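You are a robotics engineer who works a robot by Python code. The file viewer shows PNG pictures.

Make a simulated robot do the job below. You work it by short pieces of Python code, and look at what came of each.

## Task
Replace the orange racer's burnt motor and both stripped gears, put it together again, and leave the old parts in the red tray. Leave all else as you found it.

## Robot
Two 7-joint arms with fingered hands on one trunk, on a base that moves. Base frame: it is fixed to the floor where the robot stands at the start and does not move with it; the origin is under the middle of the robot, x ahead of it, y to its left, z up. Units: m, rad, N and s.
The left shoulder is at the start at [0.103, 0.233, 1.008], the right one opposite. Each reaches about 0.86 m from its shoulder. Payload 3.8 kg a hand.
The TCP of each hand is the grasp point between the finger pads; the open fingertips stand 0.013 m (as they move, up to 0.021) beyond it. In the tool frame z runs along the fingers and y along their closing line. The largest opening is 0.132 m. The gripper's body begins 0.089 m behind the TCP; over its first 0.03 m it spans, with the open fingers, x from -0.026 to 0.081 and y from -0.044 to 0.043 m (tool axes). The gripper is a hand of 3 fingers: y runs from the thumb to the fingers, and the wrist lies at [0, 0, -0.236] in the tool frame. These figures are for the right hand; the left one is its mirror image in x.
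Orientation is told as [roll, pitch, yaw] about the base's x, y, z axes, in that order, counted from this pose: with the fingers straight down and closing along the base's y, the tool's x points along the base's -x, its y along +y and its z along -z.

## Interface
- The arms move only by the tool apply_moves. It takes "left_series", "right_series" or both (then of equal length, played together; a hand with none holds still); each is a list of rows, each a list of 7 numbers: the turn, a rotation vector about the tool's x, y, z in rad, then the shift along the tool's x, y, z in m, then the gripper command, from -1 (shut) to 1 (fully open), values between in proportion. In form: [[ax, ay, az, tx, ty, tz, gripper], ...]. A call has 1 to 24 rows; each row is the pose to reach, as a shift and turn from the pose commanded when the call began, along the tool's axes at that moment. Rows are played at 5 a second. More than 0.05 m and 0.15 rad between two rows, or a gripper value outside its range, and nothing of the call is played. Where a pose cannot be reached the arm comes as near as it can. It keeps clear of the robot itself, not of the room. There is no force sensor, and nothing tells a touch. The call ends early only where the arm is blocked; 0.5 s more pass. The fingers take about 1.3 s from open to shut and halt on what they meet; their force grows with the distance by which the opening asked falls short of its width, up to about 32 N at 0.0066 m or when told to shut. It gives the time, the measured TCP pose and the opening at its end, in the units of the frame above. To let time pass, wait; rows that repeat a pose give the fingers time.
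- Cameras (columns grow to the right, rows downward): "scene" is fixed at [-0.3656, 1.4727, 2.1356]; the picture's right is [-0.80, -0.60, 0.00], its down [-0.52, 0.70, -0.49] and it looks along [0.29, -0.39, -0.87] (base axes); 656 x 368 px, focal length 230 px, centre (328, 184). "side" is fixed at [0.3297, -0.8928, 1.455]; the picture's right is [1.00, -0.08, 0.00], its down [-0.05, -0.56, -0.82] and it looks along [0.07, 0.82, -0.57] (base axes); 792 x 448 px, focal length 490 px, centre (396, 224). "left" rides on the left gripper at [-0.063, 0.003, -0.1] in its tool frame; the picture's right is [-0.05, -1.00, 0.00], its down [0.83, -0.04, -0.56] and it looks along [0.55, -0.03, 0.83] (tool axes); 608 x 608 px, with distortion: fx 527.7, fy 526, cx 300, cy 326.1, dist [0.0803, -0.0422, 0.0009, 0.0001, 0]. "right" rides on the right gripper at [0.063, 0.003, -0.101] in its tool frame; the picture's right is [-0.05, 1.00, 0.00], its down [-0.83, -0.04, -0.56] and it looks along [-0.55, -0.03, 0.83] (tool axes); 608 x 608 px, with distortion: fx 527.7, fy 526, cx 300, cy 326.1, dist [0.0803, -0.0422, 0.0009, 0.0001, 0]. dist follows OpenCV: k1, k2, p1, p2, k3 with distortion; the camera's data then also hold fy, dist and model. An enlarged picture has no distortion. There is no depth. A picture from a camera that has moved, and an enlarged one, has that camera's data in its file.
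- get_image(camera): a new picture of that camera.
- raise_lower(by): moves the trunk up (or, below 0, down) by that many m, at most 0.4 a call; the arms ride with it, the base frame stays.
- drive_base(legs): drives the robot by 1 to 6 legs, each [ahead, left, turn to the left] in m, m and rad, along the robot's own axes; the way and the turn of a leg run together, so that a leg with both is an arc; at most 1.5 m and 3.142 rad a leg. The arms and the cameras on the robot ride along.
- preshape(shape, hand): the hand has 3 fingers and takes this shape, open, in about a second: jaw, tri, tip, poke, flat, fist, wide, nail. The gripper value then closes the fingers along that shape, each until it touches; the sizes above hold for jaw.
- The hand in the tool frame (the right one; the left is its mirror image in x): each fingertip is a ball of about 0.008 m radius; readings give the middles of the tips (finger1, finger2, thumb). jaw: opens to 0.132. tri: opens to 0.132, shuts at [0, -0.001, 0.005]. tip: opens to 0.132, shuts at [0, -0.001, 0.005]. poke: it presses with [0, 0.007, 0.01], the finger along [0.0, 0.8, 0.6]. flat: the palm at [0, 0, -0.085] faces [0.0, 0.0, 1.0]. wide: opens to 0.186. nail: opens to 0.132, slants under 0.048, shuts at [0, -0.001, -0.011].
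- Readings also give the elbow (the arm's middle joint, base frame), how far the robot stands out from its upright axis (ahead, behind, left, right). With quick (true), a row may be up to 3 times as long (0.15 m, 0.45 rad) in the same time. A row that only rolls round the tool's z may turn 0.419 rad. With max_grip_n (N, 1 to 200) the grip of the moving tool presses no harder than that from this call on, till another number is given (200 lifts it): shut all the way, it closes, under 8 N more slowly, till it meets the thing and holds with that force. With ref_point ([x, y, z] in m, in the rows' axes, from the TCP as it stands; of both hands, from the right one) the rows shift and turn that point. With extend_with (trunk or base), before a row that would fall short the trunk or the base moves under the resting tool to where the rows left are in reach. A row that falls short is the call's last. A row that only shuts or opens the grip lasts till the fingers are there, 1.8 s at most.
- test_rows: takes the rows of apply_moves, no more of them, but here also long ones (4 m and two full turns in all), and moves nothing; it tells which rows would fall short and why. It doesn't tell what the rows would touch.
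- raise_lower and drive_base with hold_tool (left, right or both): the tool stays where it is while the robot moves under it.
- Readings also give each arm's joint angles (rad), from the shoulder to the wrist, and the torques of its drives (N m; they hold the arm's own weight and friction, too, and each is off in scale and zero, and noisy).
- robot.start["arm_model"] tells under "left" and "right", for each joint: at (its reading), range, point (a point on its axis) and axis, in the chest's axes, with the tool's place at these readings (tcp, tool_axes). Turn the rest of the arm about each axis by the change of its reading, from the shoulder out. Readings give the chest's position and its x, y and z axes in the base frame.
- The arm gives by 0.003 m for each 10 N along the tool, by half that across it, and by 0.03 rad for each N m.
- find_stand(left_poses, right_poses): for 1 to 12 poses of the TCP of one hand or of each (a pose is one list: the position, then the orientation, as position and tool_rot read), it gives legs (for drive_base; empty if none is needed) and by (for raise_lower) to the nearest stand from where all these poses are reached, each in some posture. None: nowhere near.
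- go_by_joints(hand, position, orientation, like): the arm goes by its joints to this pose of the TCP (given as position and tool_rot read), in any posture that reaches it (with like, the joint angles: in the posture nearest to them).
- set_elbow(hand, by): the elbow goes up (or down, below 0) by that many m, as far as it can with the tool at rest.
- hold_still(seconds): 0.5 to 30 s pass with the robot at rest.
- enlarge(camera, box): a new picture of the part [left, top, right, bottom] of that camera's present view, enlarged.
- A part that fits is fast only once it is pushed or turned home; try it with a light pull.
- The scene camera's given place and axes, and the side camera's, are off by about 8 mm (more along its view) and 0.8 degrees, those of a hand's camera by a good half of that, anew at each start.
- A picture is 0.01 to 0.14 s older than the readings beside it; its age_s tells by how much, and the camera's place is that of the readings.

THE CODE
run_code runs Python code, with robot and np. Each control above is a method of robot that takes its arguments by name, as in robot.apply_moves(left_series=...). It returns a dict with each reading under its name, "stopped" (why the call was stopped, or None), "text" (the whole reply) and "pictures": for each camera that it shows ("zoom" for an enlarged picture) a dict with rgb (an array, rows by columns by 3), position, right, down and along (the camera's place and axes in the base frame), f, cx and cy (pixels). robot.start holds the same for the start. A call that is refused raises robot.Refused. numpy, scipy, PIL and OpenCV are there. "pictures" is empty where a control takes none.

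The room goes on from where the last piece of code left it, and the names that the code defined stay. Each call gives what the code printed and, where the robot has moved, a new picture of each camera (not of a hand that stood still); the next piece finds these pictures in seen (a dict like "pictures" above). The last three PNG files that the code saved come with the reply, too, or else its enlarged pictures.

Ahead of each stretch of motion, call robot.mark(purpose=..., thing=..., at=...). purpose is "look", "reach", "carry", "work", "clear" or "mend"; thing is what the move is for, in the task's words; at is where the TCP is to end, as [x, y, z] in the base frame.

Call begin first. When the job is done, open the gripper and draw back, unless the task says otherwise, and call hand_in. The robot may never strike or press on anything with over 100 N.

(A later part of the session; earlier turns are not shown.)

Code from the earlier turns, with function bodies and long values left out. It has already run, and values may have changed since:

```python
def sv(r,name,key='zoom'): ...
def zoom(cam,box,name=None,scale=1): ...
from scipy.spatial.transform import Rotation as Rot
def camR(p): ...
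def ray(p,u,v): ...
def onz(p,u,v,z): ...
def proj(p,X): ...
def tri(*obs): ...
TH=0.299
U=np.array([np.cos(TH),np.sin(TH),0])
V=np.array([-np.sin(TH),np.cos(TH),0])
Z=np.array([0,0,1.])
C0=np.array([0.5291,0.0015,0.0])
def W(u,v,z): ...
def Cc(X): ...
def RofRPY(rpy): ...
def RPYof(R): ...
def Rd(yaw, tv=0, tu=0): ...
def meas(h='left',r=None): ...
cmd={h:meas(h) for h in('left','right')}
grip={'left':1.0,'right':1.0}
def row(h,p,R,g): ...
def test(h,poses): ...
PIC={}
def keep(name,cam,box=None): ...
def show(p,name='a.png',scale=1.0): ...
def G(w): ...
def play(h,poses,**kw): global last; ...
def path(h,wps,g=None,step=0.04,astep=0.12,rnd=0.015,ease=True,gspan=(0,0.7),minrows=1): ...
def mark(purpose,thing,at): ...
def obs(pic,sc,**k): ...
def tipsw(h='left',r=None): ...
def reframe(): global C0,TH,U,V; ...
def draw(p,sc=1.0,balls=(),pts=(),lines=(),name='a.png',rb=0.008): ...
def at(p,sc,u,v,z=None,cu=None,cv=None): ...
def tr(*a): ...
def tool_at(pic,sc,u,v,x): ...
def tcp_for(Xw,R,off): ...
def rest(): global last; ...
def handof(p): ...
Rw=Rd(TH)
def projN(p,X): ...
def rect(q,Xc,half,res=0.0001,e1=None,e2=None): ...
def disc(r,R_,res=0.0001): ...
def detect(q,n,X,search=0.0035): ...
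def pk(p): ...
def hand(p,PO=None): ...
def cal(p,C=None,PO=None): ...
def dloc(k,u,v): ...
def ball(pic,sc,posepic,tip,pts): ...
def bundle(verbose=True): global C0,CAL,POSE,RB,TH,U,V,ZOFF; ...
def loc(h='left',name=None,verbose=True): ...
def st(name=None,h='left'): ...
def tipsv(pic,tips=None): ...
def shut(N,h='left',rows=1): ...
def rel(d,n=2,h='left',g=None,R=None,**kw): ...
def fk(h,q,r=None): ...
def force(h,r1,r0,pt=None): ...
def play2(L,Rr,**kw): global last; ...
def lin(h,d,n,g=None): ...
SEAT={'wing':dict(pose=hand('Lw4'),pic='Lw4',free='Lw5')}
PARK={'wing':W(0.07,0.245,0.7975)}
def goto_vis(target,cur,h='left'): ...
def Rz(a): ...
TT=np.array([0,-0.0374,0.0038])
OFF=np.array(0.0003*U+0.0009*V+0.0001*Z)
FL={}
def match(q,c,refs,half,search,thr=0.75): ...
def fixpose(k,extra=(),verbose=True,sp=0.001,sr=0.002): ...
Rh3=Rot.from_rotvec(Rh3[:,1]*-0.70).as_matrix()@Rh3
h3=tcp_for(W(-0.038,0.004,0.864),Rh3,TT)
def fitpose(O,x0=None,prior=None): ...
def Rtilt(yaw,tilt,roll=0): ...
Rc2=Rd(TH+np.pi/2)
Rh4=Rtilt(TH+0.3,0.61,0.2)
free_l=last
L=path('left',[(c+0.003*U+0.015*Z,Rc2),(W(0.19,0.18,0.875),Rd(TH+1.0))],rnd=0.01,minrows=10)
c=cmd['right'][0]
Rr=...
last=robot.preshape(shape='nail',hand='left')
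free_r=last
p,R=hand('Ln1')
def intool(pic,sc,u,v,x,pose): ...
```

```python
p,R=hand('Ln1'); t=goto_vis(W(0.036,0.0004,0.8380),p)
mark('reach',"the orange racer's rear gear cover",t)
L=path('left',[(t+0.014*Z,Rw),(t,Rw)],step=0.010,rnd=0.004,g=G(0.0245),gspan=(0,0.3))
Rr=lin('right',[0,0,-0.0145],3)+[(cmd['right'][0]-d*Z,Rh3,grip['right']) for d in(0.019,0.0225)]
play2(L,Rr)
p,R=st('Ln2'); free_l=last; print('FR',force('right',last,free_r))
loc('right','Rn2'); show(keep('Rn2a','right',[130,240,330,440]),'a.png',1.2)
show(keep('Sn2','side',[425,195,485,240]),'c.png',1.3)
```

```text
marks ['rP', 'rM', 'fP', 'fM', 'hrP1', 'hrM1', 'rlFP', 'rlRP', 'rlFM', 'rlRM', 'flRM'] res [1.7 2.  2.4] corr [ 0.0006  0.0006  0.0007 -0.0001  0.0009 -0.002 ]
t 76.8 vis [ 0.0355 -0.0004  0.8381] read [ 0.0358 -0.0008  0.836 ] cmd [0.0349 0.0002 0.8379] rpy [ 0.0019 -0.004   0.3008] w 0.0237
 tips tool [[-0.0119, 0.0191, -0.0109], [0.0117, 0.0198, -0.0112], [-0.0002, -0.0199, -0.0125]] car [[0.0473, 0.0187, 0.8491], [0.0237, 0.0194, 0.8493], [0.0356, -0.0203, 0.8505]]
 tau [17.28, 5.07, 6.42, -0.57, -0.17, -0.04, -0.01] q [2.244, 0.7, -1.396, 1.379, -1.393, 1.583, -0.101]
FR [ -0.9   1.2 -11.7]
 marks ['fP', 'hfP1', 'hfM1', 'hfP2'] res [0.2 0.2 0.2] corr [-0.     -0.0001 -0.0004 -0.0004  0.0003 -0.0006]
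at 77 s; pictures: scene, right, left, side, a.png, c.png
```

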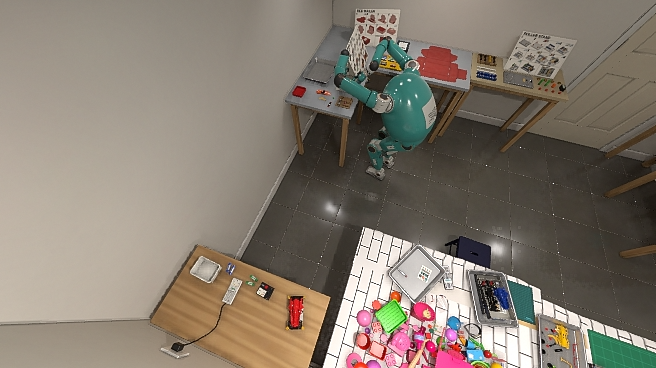

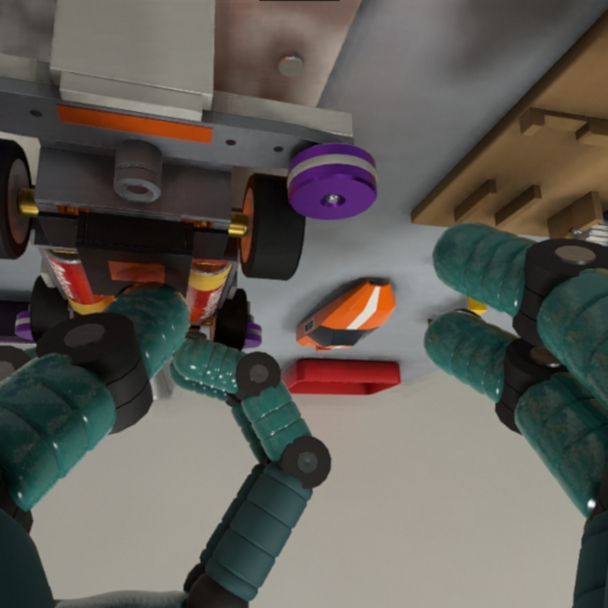

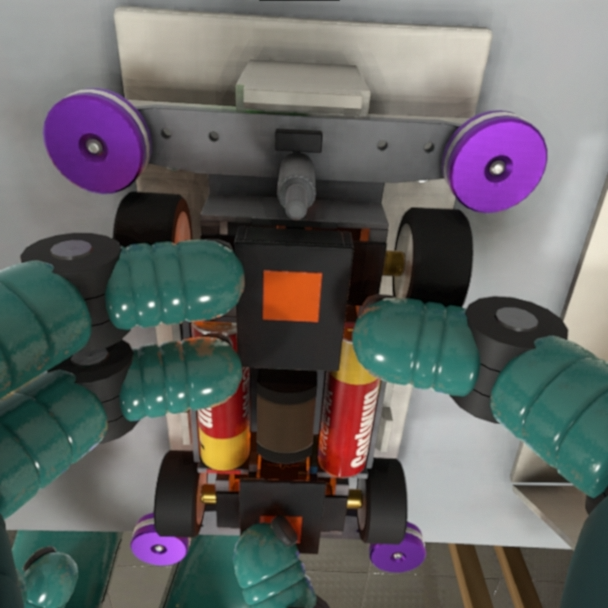

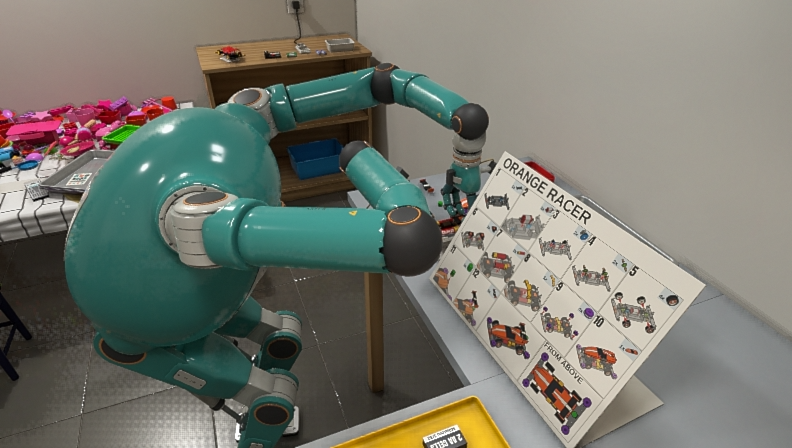

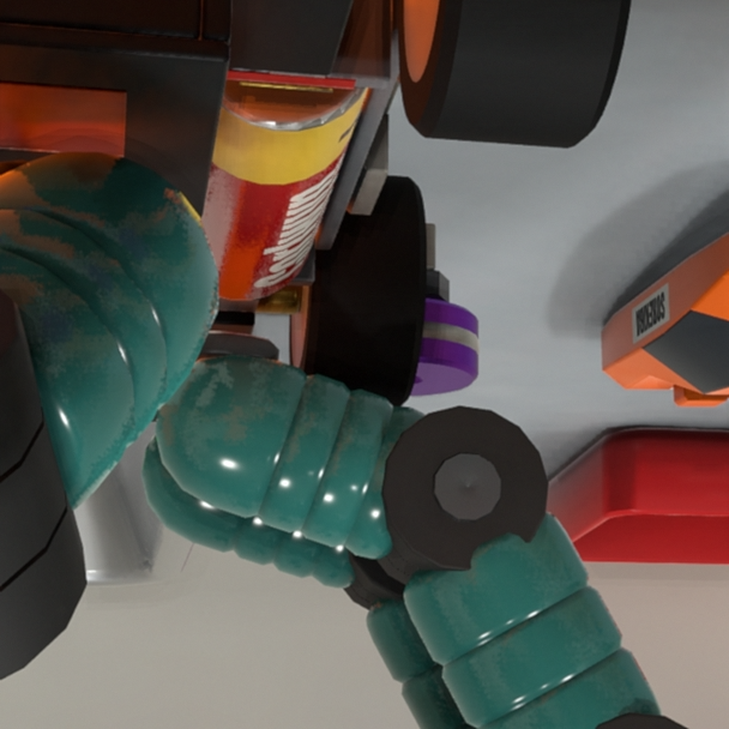

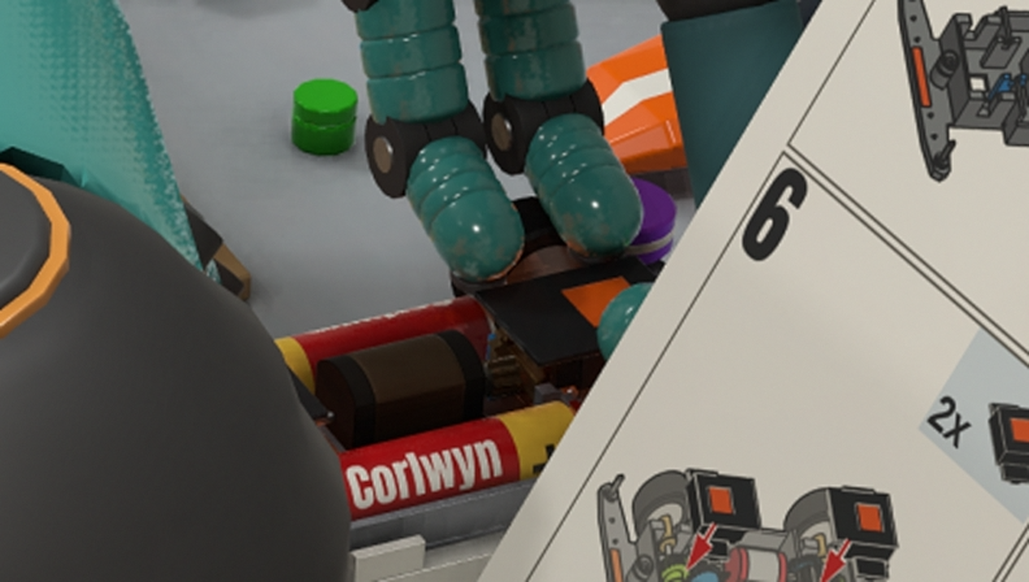

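```python
c=cmd['left'][0]+0.0004*V-0.0003*Z
play('left',[(c,Rw,G(0.019)),(c,Rw,G(0.0135))],max_grip_n=16)
rest()
p,R=st('Ln3'); print('FL',force('left',last,free_l)); SEAT['rcover']=dict(pose=(p,R),pic='Ln3')
show(keep('Ln3a','left',[190,200,400,410]),'b.png',1.3)
show(keep('Sn3','side',[425,195,485,240]),'c.png',1.3)
```

```text
marks ['rP', 'rM', 'fP', 'fM', 'hrP1', 'hrM1', 'rlFP', 'rlRP', 'rlRM', 'flRM'] res [1.7 1.7 2.2] corr [ 0.0003  0.0062 -0.0118 -0.0026 -0.0001 -0.0006]
t 78.8 vis [0.0359 0.0021 0.8394] read [0.0355 0.0001 0.8391] cmd [0.0349 0.0006 0.8376] rpy [ 0.0038 -0.0055  0.314 ] w 0.014
 tips tool [[-0.0121, 0.0155, -0.0101], [0.0129, 0.0162, -0.0101], [0.0002, -0.0164, -0.0129]] car [[0.0477, 0.0177, 0.8497], [0.0227, 0.0181, 0.8495], [0.0358, -0.0144, 0.8523]]
 tau [17.46, 3.25, 5.8, -0.78, 0.09, -0.64, -0.04] q [2.246, 0.703, -1.396, 1.381, -1.393, 1.585, -0.103]
FL [-0.7 -2.6 -2. ]
at 79 s; pictures: scene, left, side, b.png, c.png
```

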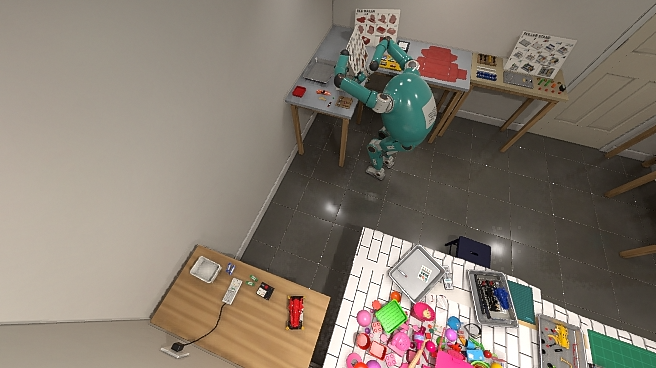

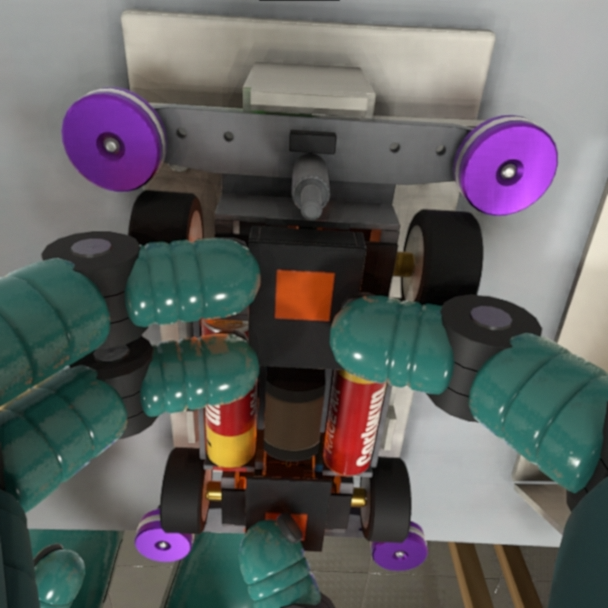

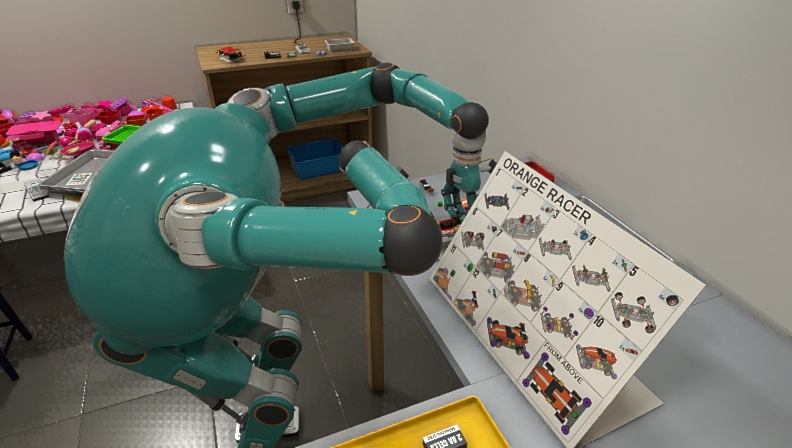

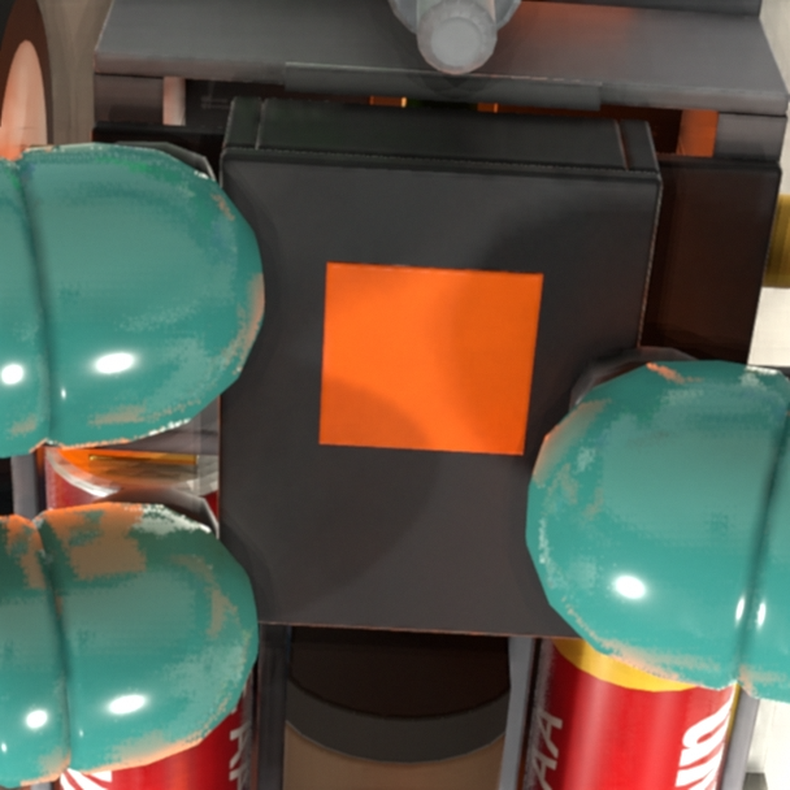

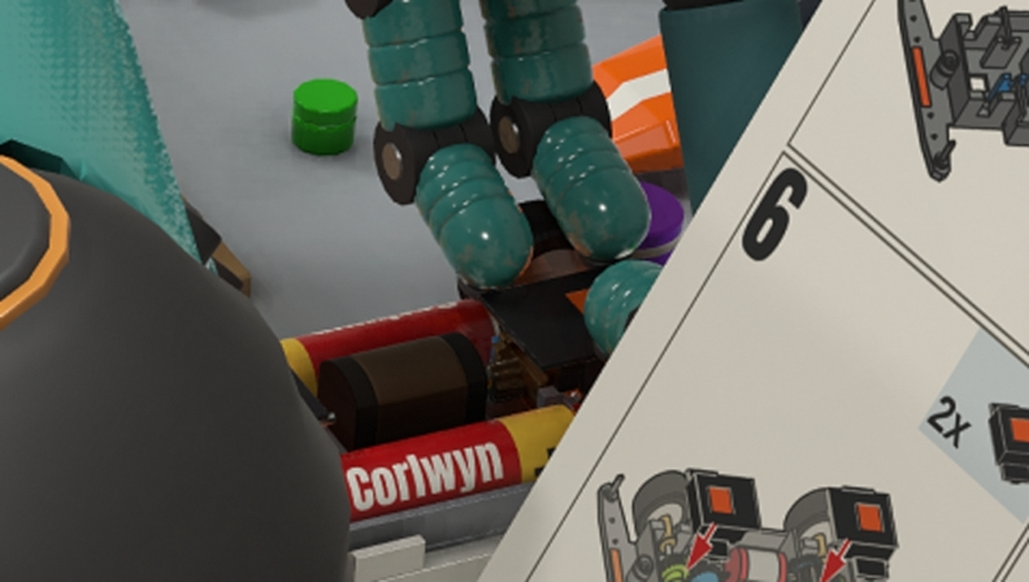

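```python
Rn=Rd(TH,0,0.035); c=cmd['left'][0].copy(); c2=c.copy(); c2[2]=0.8362; c2+=0.0004*U-0.0003*V
mark('mend',"the orange racer's rear gear cover",c2)
play('left',[(c,Rw,G(0.0235)),(c,Rw,G(0.0235)),((c+c2)/2,Rn,G(0.0235)),(c2,Rn,G(0.0235))])
p,R=st('Ln4'); print('FL',force('left',last,free_l))
show(keep('Ln4a','left',[190,200,400,410]),'b.png',1.3)
```

```text
marks ['rP', 'rM', 'fP', 'fM', 'hrP1', 'hrM1', 'rlFP', 'rlRP', 'rlFM', 'rlRM', 'flRM'] res [1.6 1.6 1.7] corr [ 0.0001  0.0081 -0.0125 -0.0016  0.0001 -0.0014]
t 80.2 vis [0.0355 0.0017 0.8376] read [ 0.0343 -0.      0.8369] cmd [0.0353 0.0003 0.8362] rpy [ 0.0347 -0.0028  0.3136] w 0.0244
 tips tool [[-0.0123, 0.0196, -0.0113], [0.0116, 0.0201, -0.0109], [-0.0005, -0.0206, -0.0115]] car [[0.0475, 0.021, 0.8496], [0.0236, 0.0212, 0.8491], [0.0362, -0.0193, 0.8483]]
 tau [17.42, 4.5, 5.3, -0.69, -0.04, 0.1, 0.01] q [2.253, 0.681, -1.407, 1.353, -1.391, 1.609, -0.108]
FL [-0.5  0.6 -1.2]
at 80 s; pictures: scene, left, side, b.png
```

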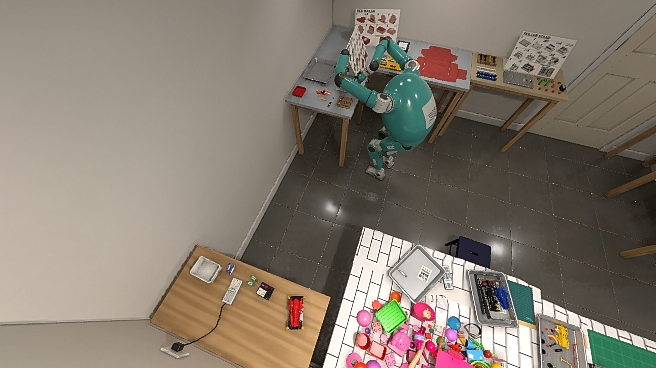

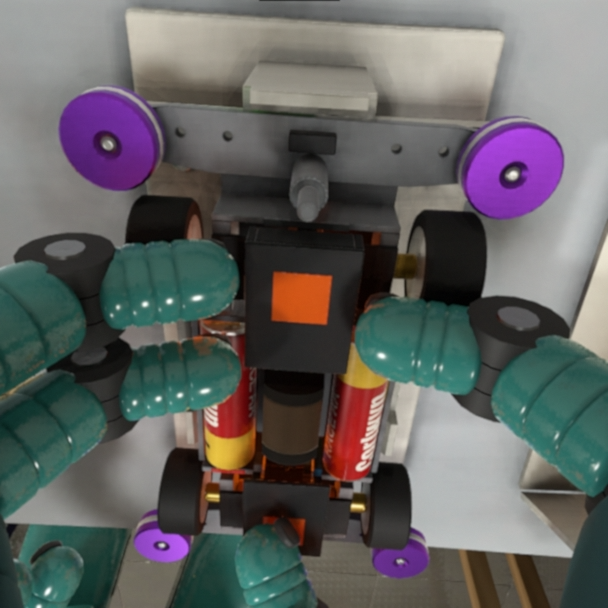

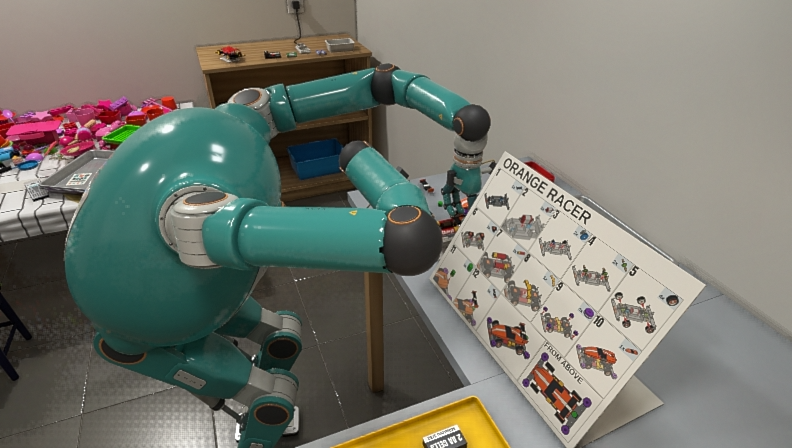

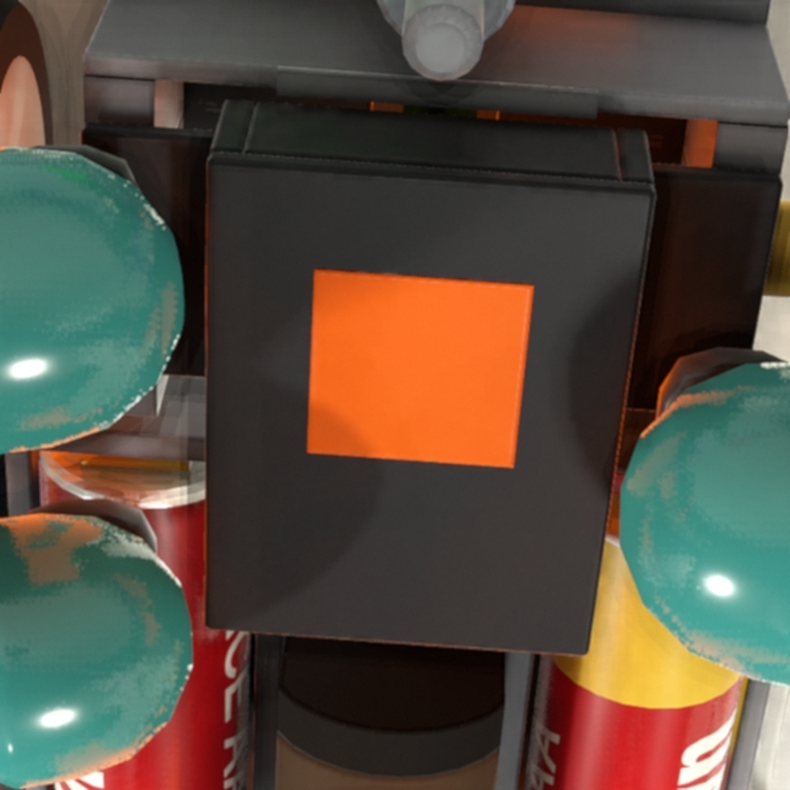

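```python
c=cmd['left'][0]-0.0009*V
play('left',[(c,Rn,G(0.020)),(c,Rn,G(0.013))],max_grip_n=16)
rest()
p,R=st('Ln5'); print('FL',force('left',last,free_l)); SEAT['rcover']=dict(pose=(p,R),pic='Ln5')
show(keep('Ln5a','left',[190,200,400,410]),'b.png',1.3)
```

```text
marks ['rP', 'rM', 'fP', 'fM', 'hrP1', 'hrM1', 'rlFP', 'rlRP', 'rlFM', 'rlRM', 'flRM'] res [1.8 2.3 2.7] corr [ 0.0007  0.0074 -0.0108 -0.0015  0.0004 -0.0009]
t 81.7 vis [0.0361 0.0006 0.8377] read [ 0.0357 -0.0001  0.8376] cmd [ 0.0353 -0.0006  0.8362] rpy [ 0.0337 -0.0031  0.3124] w 0.0187
 tips tool [[-0.0115, 0.0183, -0.011], [0.012, 0.0183, -0.0112], [0.0002, -0.0168, -0.0125]] car [[0.0473, 0.0187, 0.8494], [0.0238, 0.0184, 0.8495], [0.036, -0.0166, 0.8496]]
 tau [16.14, 3.62, 5.48, -0.45, 0.3, -0.02, -0.04] q [2.253, 0.677, -1.407, 1.346, -1.391, 1.609, -0.112]
FL [-1.9 -0.1 -2.6]
at 82 s; pictures: scene, left, side, b.png
```

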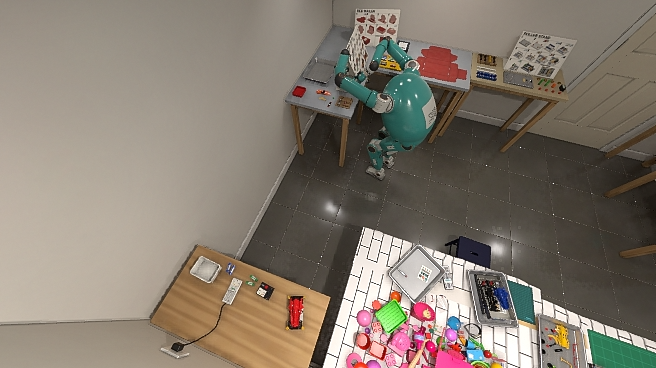

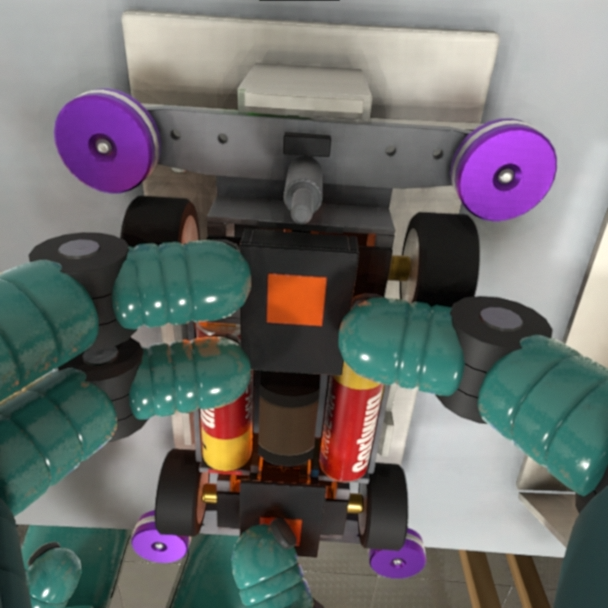

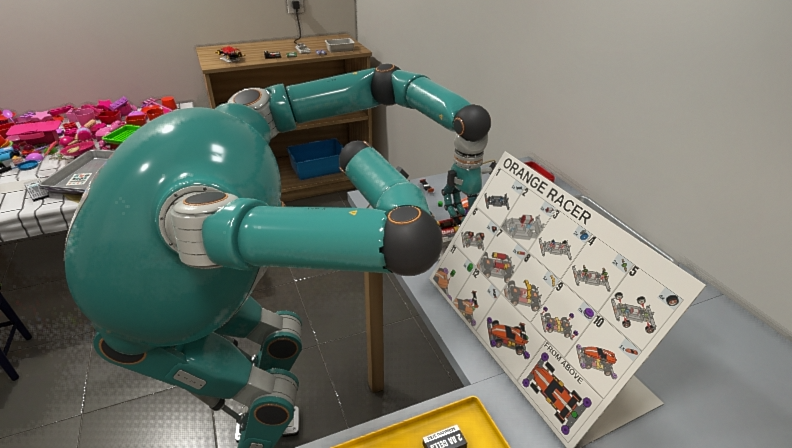

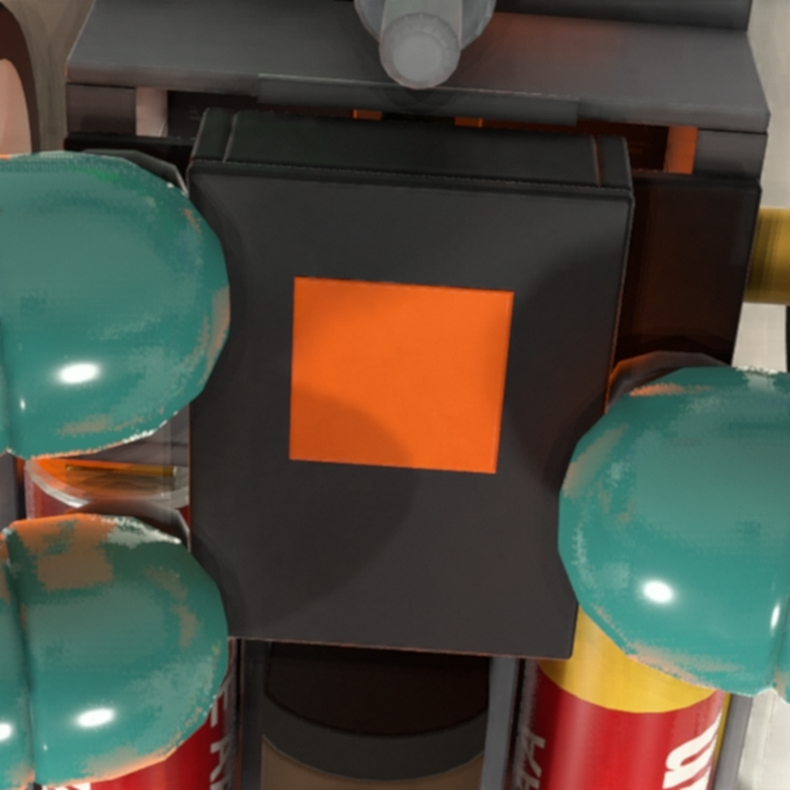

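```python
mark('work',"the orange racer's rear gear cover",cmd['left'][0]+0.012*Z)
COVFL={n:FL.pop(n) for n in('rlFP','rlRP','rlFM','rlRM')}
rel([0,0,0.012],6)
p,R=st('Ln6'); print('FL',force('left',last,free_l),'FR',force('right',last,free_r))
show(keep('Ln6a','left',[190,180,400,390]),'b.png',1.3)
show(keep('Sn6','side',[425,190,485,235]),'c.png',1.3)
```

```text
marks ['rP', 'rM', 'fP', 'fM', 'hrP1', 'hrM1', 'flRM'] res [1.2 1.3 2. ] corr [ 0.0001  0.0033 -0.009  -0.0011 -0.0004 -0.0009]
t 83.5 vis [0.0357 0.0005 0.8491] read [ 0.0362 -0.001   0.8496] cmd [ 0.0353 -0.0006  0.8482] rpy [ 0.0365 -0.0023  0.3098] w 0.0169
 tips tool [[-0.0121, 0.0165, -0.0108], [0.0124, 0.0174, -0.0099], [-0.0007, -0.0167, -0.012]] car [[0.0476, 0.0167, 0.8605], [0.0231, 0.0174, 0.8596], [0.0365, -0.0166, 0.8605]]
 tau [17.07, 4.59, 5.62, -1.33, -0.04, 0.03, -0.01] q [2.269, 0.681, -1.398, 1.34, -1.379, 1.628, -0.112]
FL [-0.3  0.3 -0.9] FR [ -1.1   2.  -11.6]
at 83 s; pictures: scene, left, side, b.png, c.png
```

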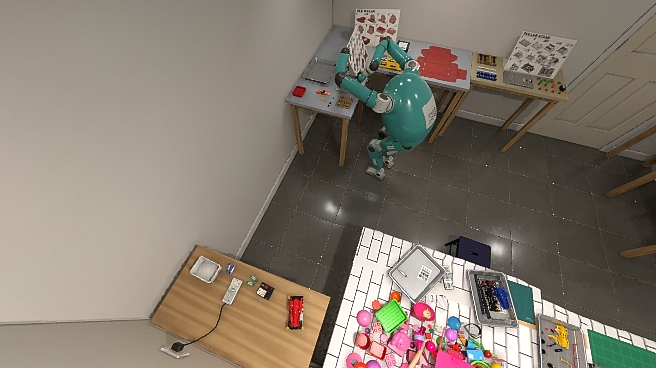

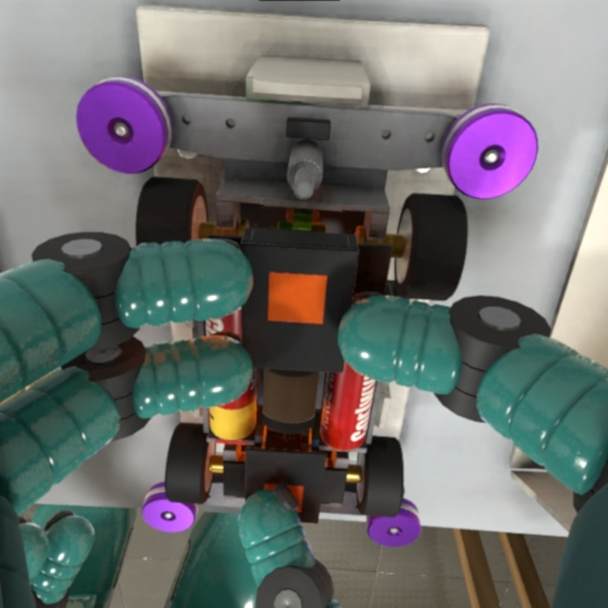

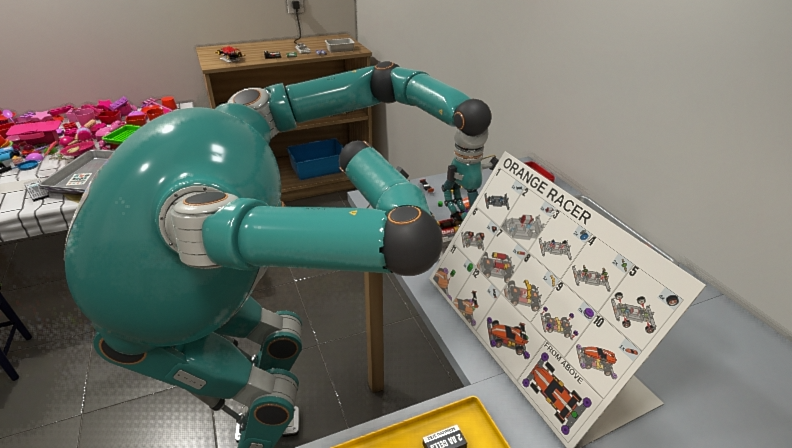

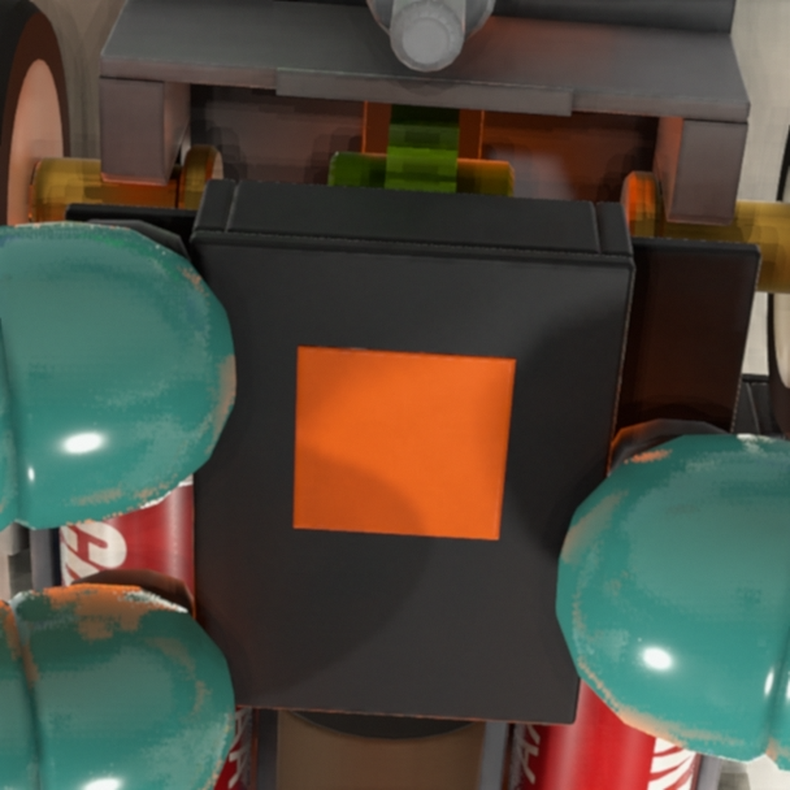

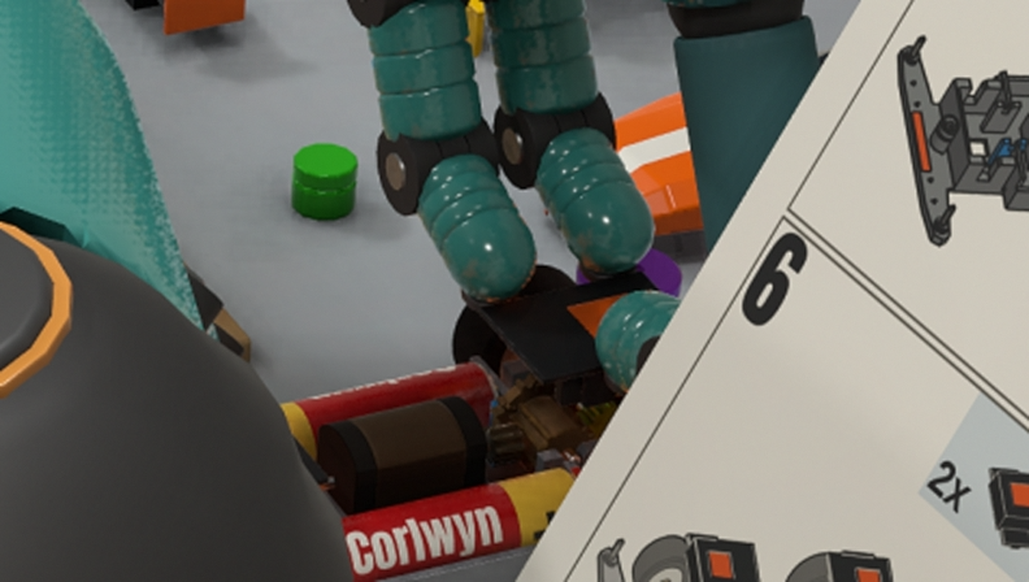

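```python
PARK['rcover']=W(0.21,0.228,0.785)
mark('carry',"the orange racer's rear gear cover",PARK['rcover'])
play('left',path('left',[(W(0.037,0.002,0.864),Rn),(W(0.06,0.062,0.858),Rn)],rnd=0.008,minrows=5))
p,R=st('Ln7'); loc('right','Rn7'); show(keep('Rn7a','right',[230,290,400,460]),'a.png',1.5)
show(keep('Sn7','side',[425,170,495,245]),'c.png',1.4)
```

```text
marks ['rP', 'fP', 'fM', 'hrP1', 'hrP2', 'flRP', 'flRM'] res [1.5 2.3 3.5] corr [-0.0003  0.0022 -0.012  -0.0018  0.0011 -0.0005]
t 84.7 vis [0.0596 0.0631 0.8589] read [0.06   0.0621 0.8587] cmd [0.06  0.062 0.858] rpy [ 0.0372 -0.0029  0.3118] w 0.0169
 tips tool [[-0.0121, 0.0165, -0.0108], [0.0124, 0.0174, -0.0099], [-0.0007, -0.0167, -0.012]] car [[0.0715, 0.0793, 0.8703], [0.047, 0.0799, 0.8694], [0.0605, 0.0459, 0.8702]]
 tau [16.72, 4.16, 6.31, -1.24, 0.01, 0.2, -0.11] q [2.241, 0.857, -1.379, 1.454, -1.377, 1.648, -0.176]
 marks ['fP', 'hfP1', 'hfM1', 'hfP2'] res [0.5 0.9 1.3] corr [ 0.0003  0.0002 -0.002  -0.0006  0.0002 -0.0008]
at 85 s; pictures: scene, left, side, a.png, c.png
```

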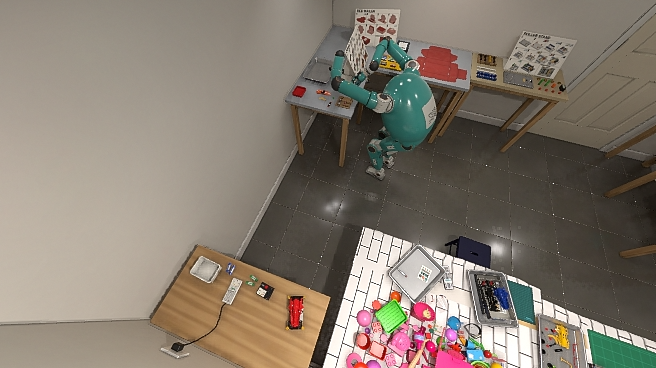

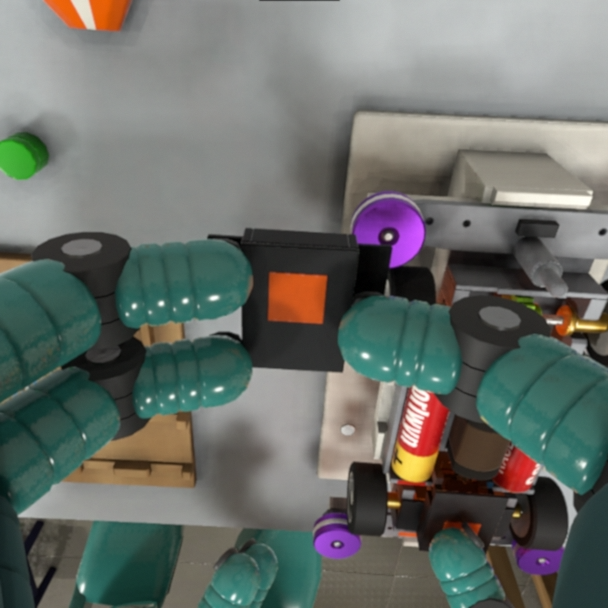

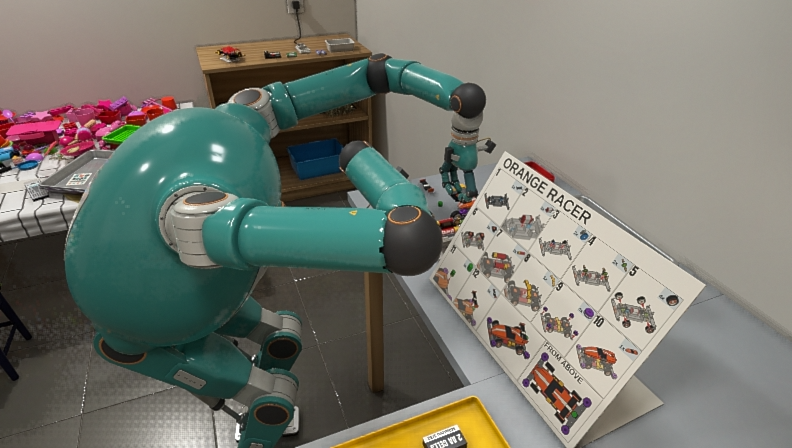

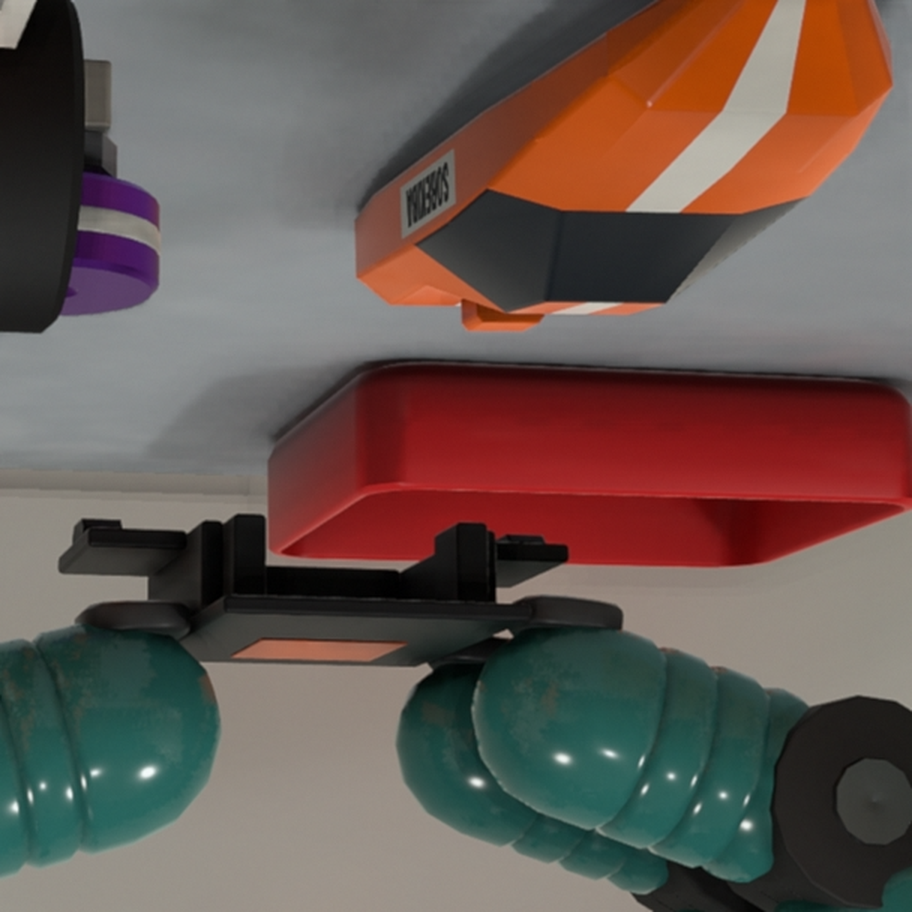

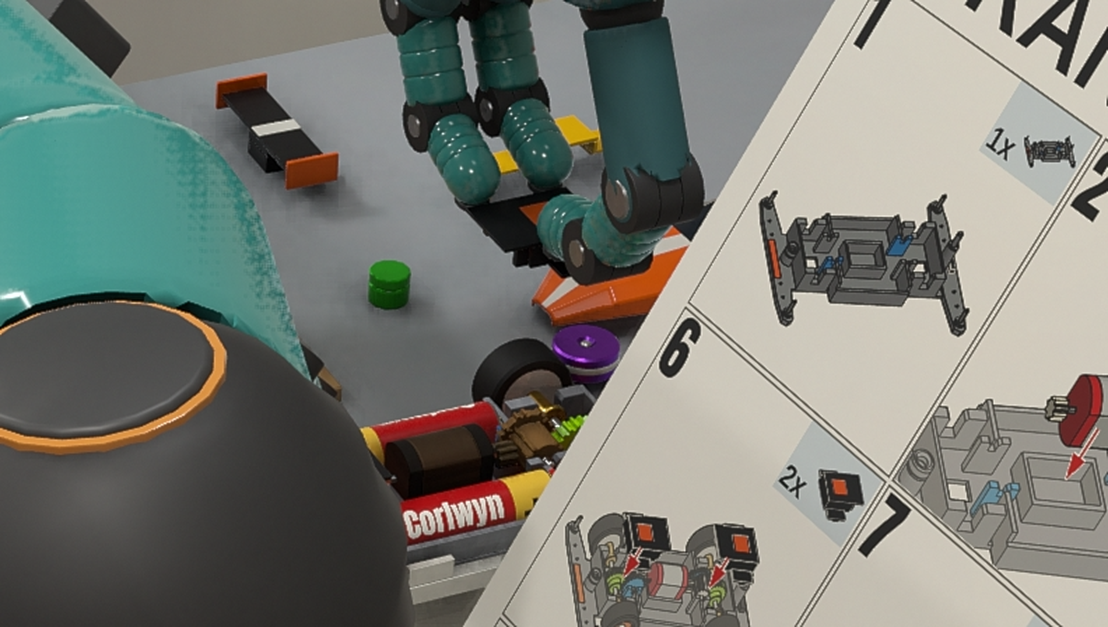

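```python
show(keep('Ln7a','left',[190,180,400,390]),'b.png',1.0)
O=[('Ln7a',1.0,228,267,(0.046,0.006,0.8433)),('Rn7a',1.5,376,660,(0.046,0.006,0.8433)),('Rn7a',1.5,408,643,(0.034,0.006,0.8433)),('Rn7a',1.5,258,641,(0.034,-0.006,0.8433)),('Rn7a',1.5,231,659,(0.046,-0.006,0.8433)),
   ('Ln7a',1.0,396,276,(0.046,-0.006,0.8433)),('Ln7a',1.0,226,406,(0.034,0.006,0.8433)),('Ln7a',1.0,384,415,(0.034,-0.006,0.8433)),('Rn7a',1.5,227,612,(0.0202,-0.0118,0.843)),('Rn7a',1.5,420,665,(0.0517,0.0118,0.843)),('Rn7a',1.5,60,571,(0.05,-0.0198,0.836))]
Rc_,tc_,e=fitpose(O,[0,0,0,0.024,0.062,0.02]); print(Rot.from_matrix(Rc_).as_rotvec(),e,Rc_@(0.04,0,0.843)+tc_)
def inpart(pic,sc,u,v,Rp,tp,ax,val):
    o,d=ray(cal(pic),(u+.5)/sc-.5,(v+.5)/sc-.5); B=np.array([U,V,Z]); o=Rp.T@(B@(o-C0)-tp); d=Rp.T@(B@d)
    return o+d*(val-o[ax])/d[ax]
for n,(u,v,ax,val) in dict(pressM=(238,516,1,-0.0105),pressM2=(263,516,1,-0.0085),pressP=(484,524,1,0.0108),wallM=(203,521,1,-0.0118),earpeg=(82,520,1,-0.019),earpeg2=(82,520,0,0.038),endwall=(330,569,0,0.0505)).items(): print(n,inpart('Rn7a',1.5,u,v,Rc_,tc_,ax,val))
print(Cc(hand('Ln7')[0]))
```

```text
[ 0.0049 -0.0046  0.0083] [0.82 0.08 0.47 0.72 0.47 0.71 0.74 0.65 0.23 0.48 0.51] [0.0636 0.0616 0.863 ]
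pressM [ 0.0236 -0.0105  0.8352]
pressM2 [ 0.0239 -0.0085  0.8351]
pressP [0.0297 0.0108 0.8342]
wallM [ 0.0309 -0.0118  0.8344]
earpeg [ 0.0467 -0.019   0.832 ]
earpeg2 [ 0.038  -0.0203  0.8335]
endwall [0.0505 0.0031 0.835 ]
[0.0596 0.0631 0.8589]
at 85 s; pictures: b.png
```

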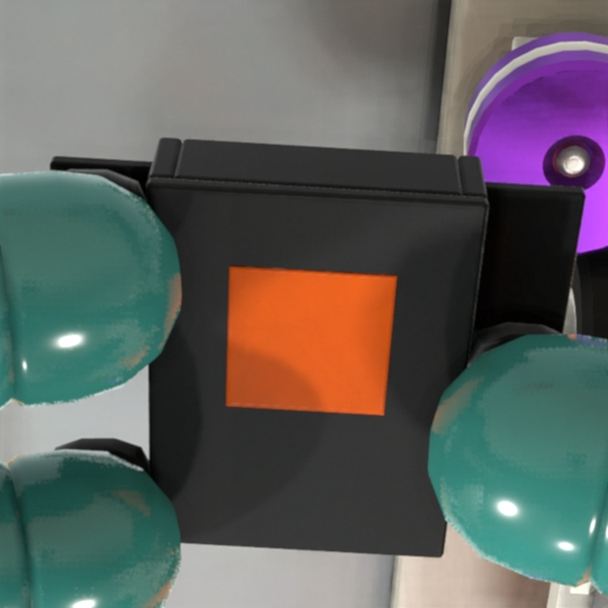

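```python
PARK['rcover']=W(0.21,0.23,0.7858); P=PARK['rcover']
ps_=path('left',[(W(0.14,0.15,0.85),Rn),(P+0.04*Z,Rn),(P+0.005*Z,Rn)],rnd=0.02,step=0.035)+[(P+0.002*Z,Rn,grip['left']),(P,Rn,grip['left'])]
play('left',ps_)
p,R=st('Ln8'); show(keep('Ln8a','left',[190,180,400,390]),'a.png',1.0)
mark('clear',"the orange racer's rear gear cover",P+0.03*Z)
play('left',[(P,Rn,G(0.018)),(P,Rn,G(0.023)),(P,Rn,G(0.027)),(P+0.003*Z,Rn,G(0.028)),(P+0.012*Z,Rn,G(0.028)),(P+0.025*Z,Rn,G(0.028))])
p,R=st('Ln9'); show(keep('Ln9a','left',[190,140,400,350]),'b.png',1.0)
loc('right','Rn9'); show(keep('Rn9a','right',[390,270,520,400]),'c.png',1.0)
```

```text
no landmarks
t 87.5 vis [0.2108 0.2307 0.7858] read [0.2102 0.2302 0.7868] cmd [0.21   0.23   0.7858] rpy [ 0.0321 -0.0022  0.3015] w 0.0169
 tips tool [[-0.0121, 0.0165, -0.0108], [0.0124, 0.0174, -0.0099], [-0.0007, -0.0167, -0.012]] car [[0.2229, 0.2469, 0.7972], [0.1984, 0.2478, 0.7962], [0.2115, 0.2137, 0.7973]]
 tau [16.73, 5.19, 5.15, -0.86, -0.09, 0.01, -0.13] q [2.046, 1.042, -1.415, 1.073, -1.466, 1.548, -0.784]
 no landmarks
t 89.8 vis [0.2108 0.2306 0.8103] read [0.2113 0.2302 0.8121] cmd [0.21   0.23   0.8108] rpy [ 0.0345 -0.0019  0.3004] w 0.0268
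 tips tool [[-0.0121, 0.0215, -0.0095], [0.0115, 0.0208, -0.0101], [-0.0006, -0.0224, -0.0118]] car [[0.2228, 0.2517, 0.8206], [0.1992, 0.251, 0.8211], [0.2113, 0.2078, 0.8214]]
 tau [16.31, 5.1, 5.38, -0.69, -0.07, 0.02, -0.07] q [2.082, 1.049, -1.405, 1.066, -1.459, 1.592, -0.789]
 marks ['fP', 'hfP1', 'hfM1', 'hfP2'] res [0.5 0.9 1.2] corr [ 0.0003  0.0002 -0.002  -0.0006  0.0002 -0.0007]
at 90 s; pictures: scene, left, side, a.png, b.png, c.png
```

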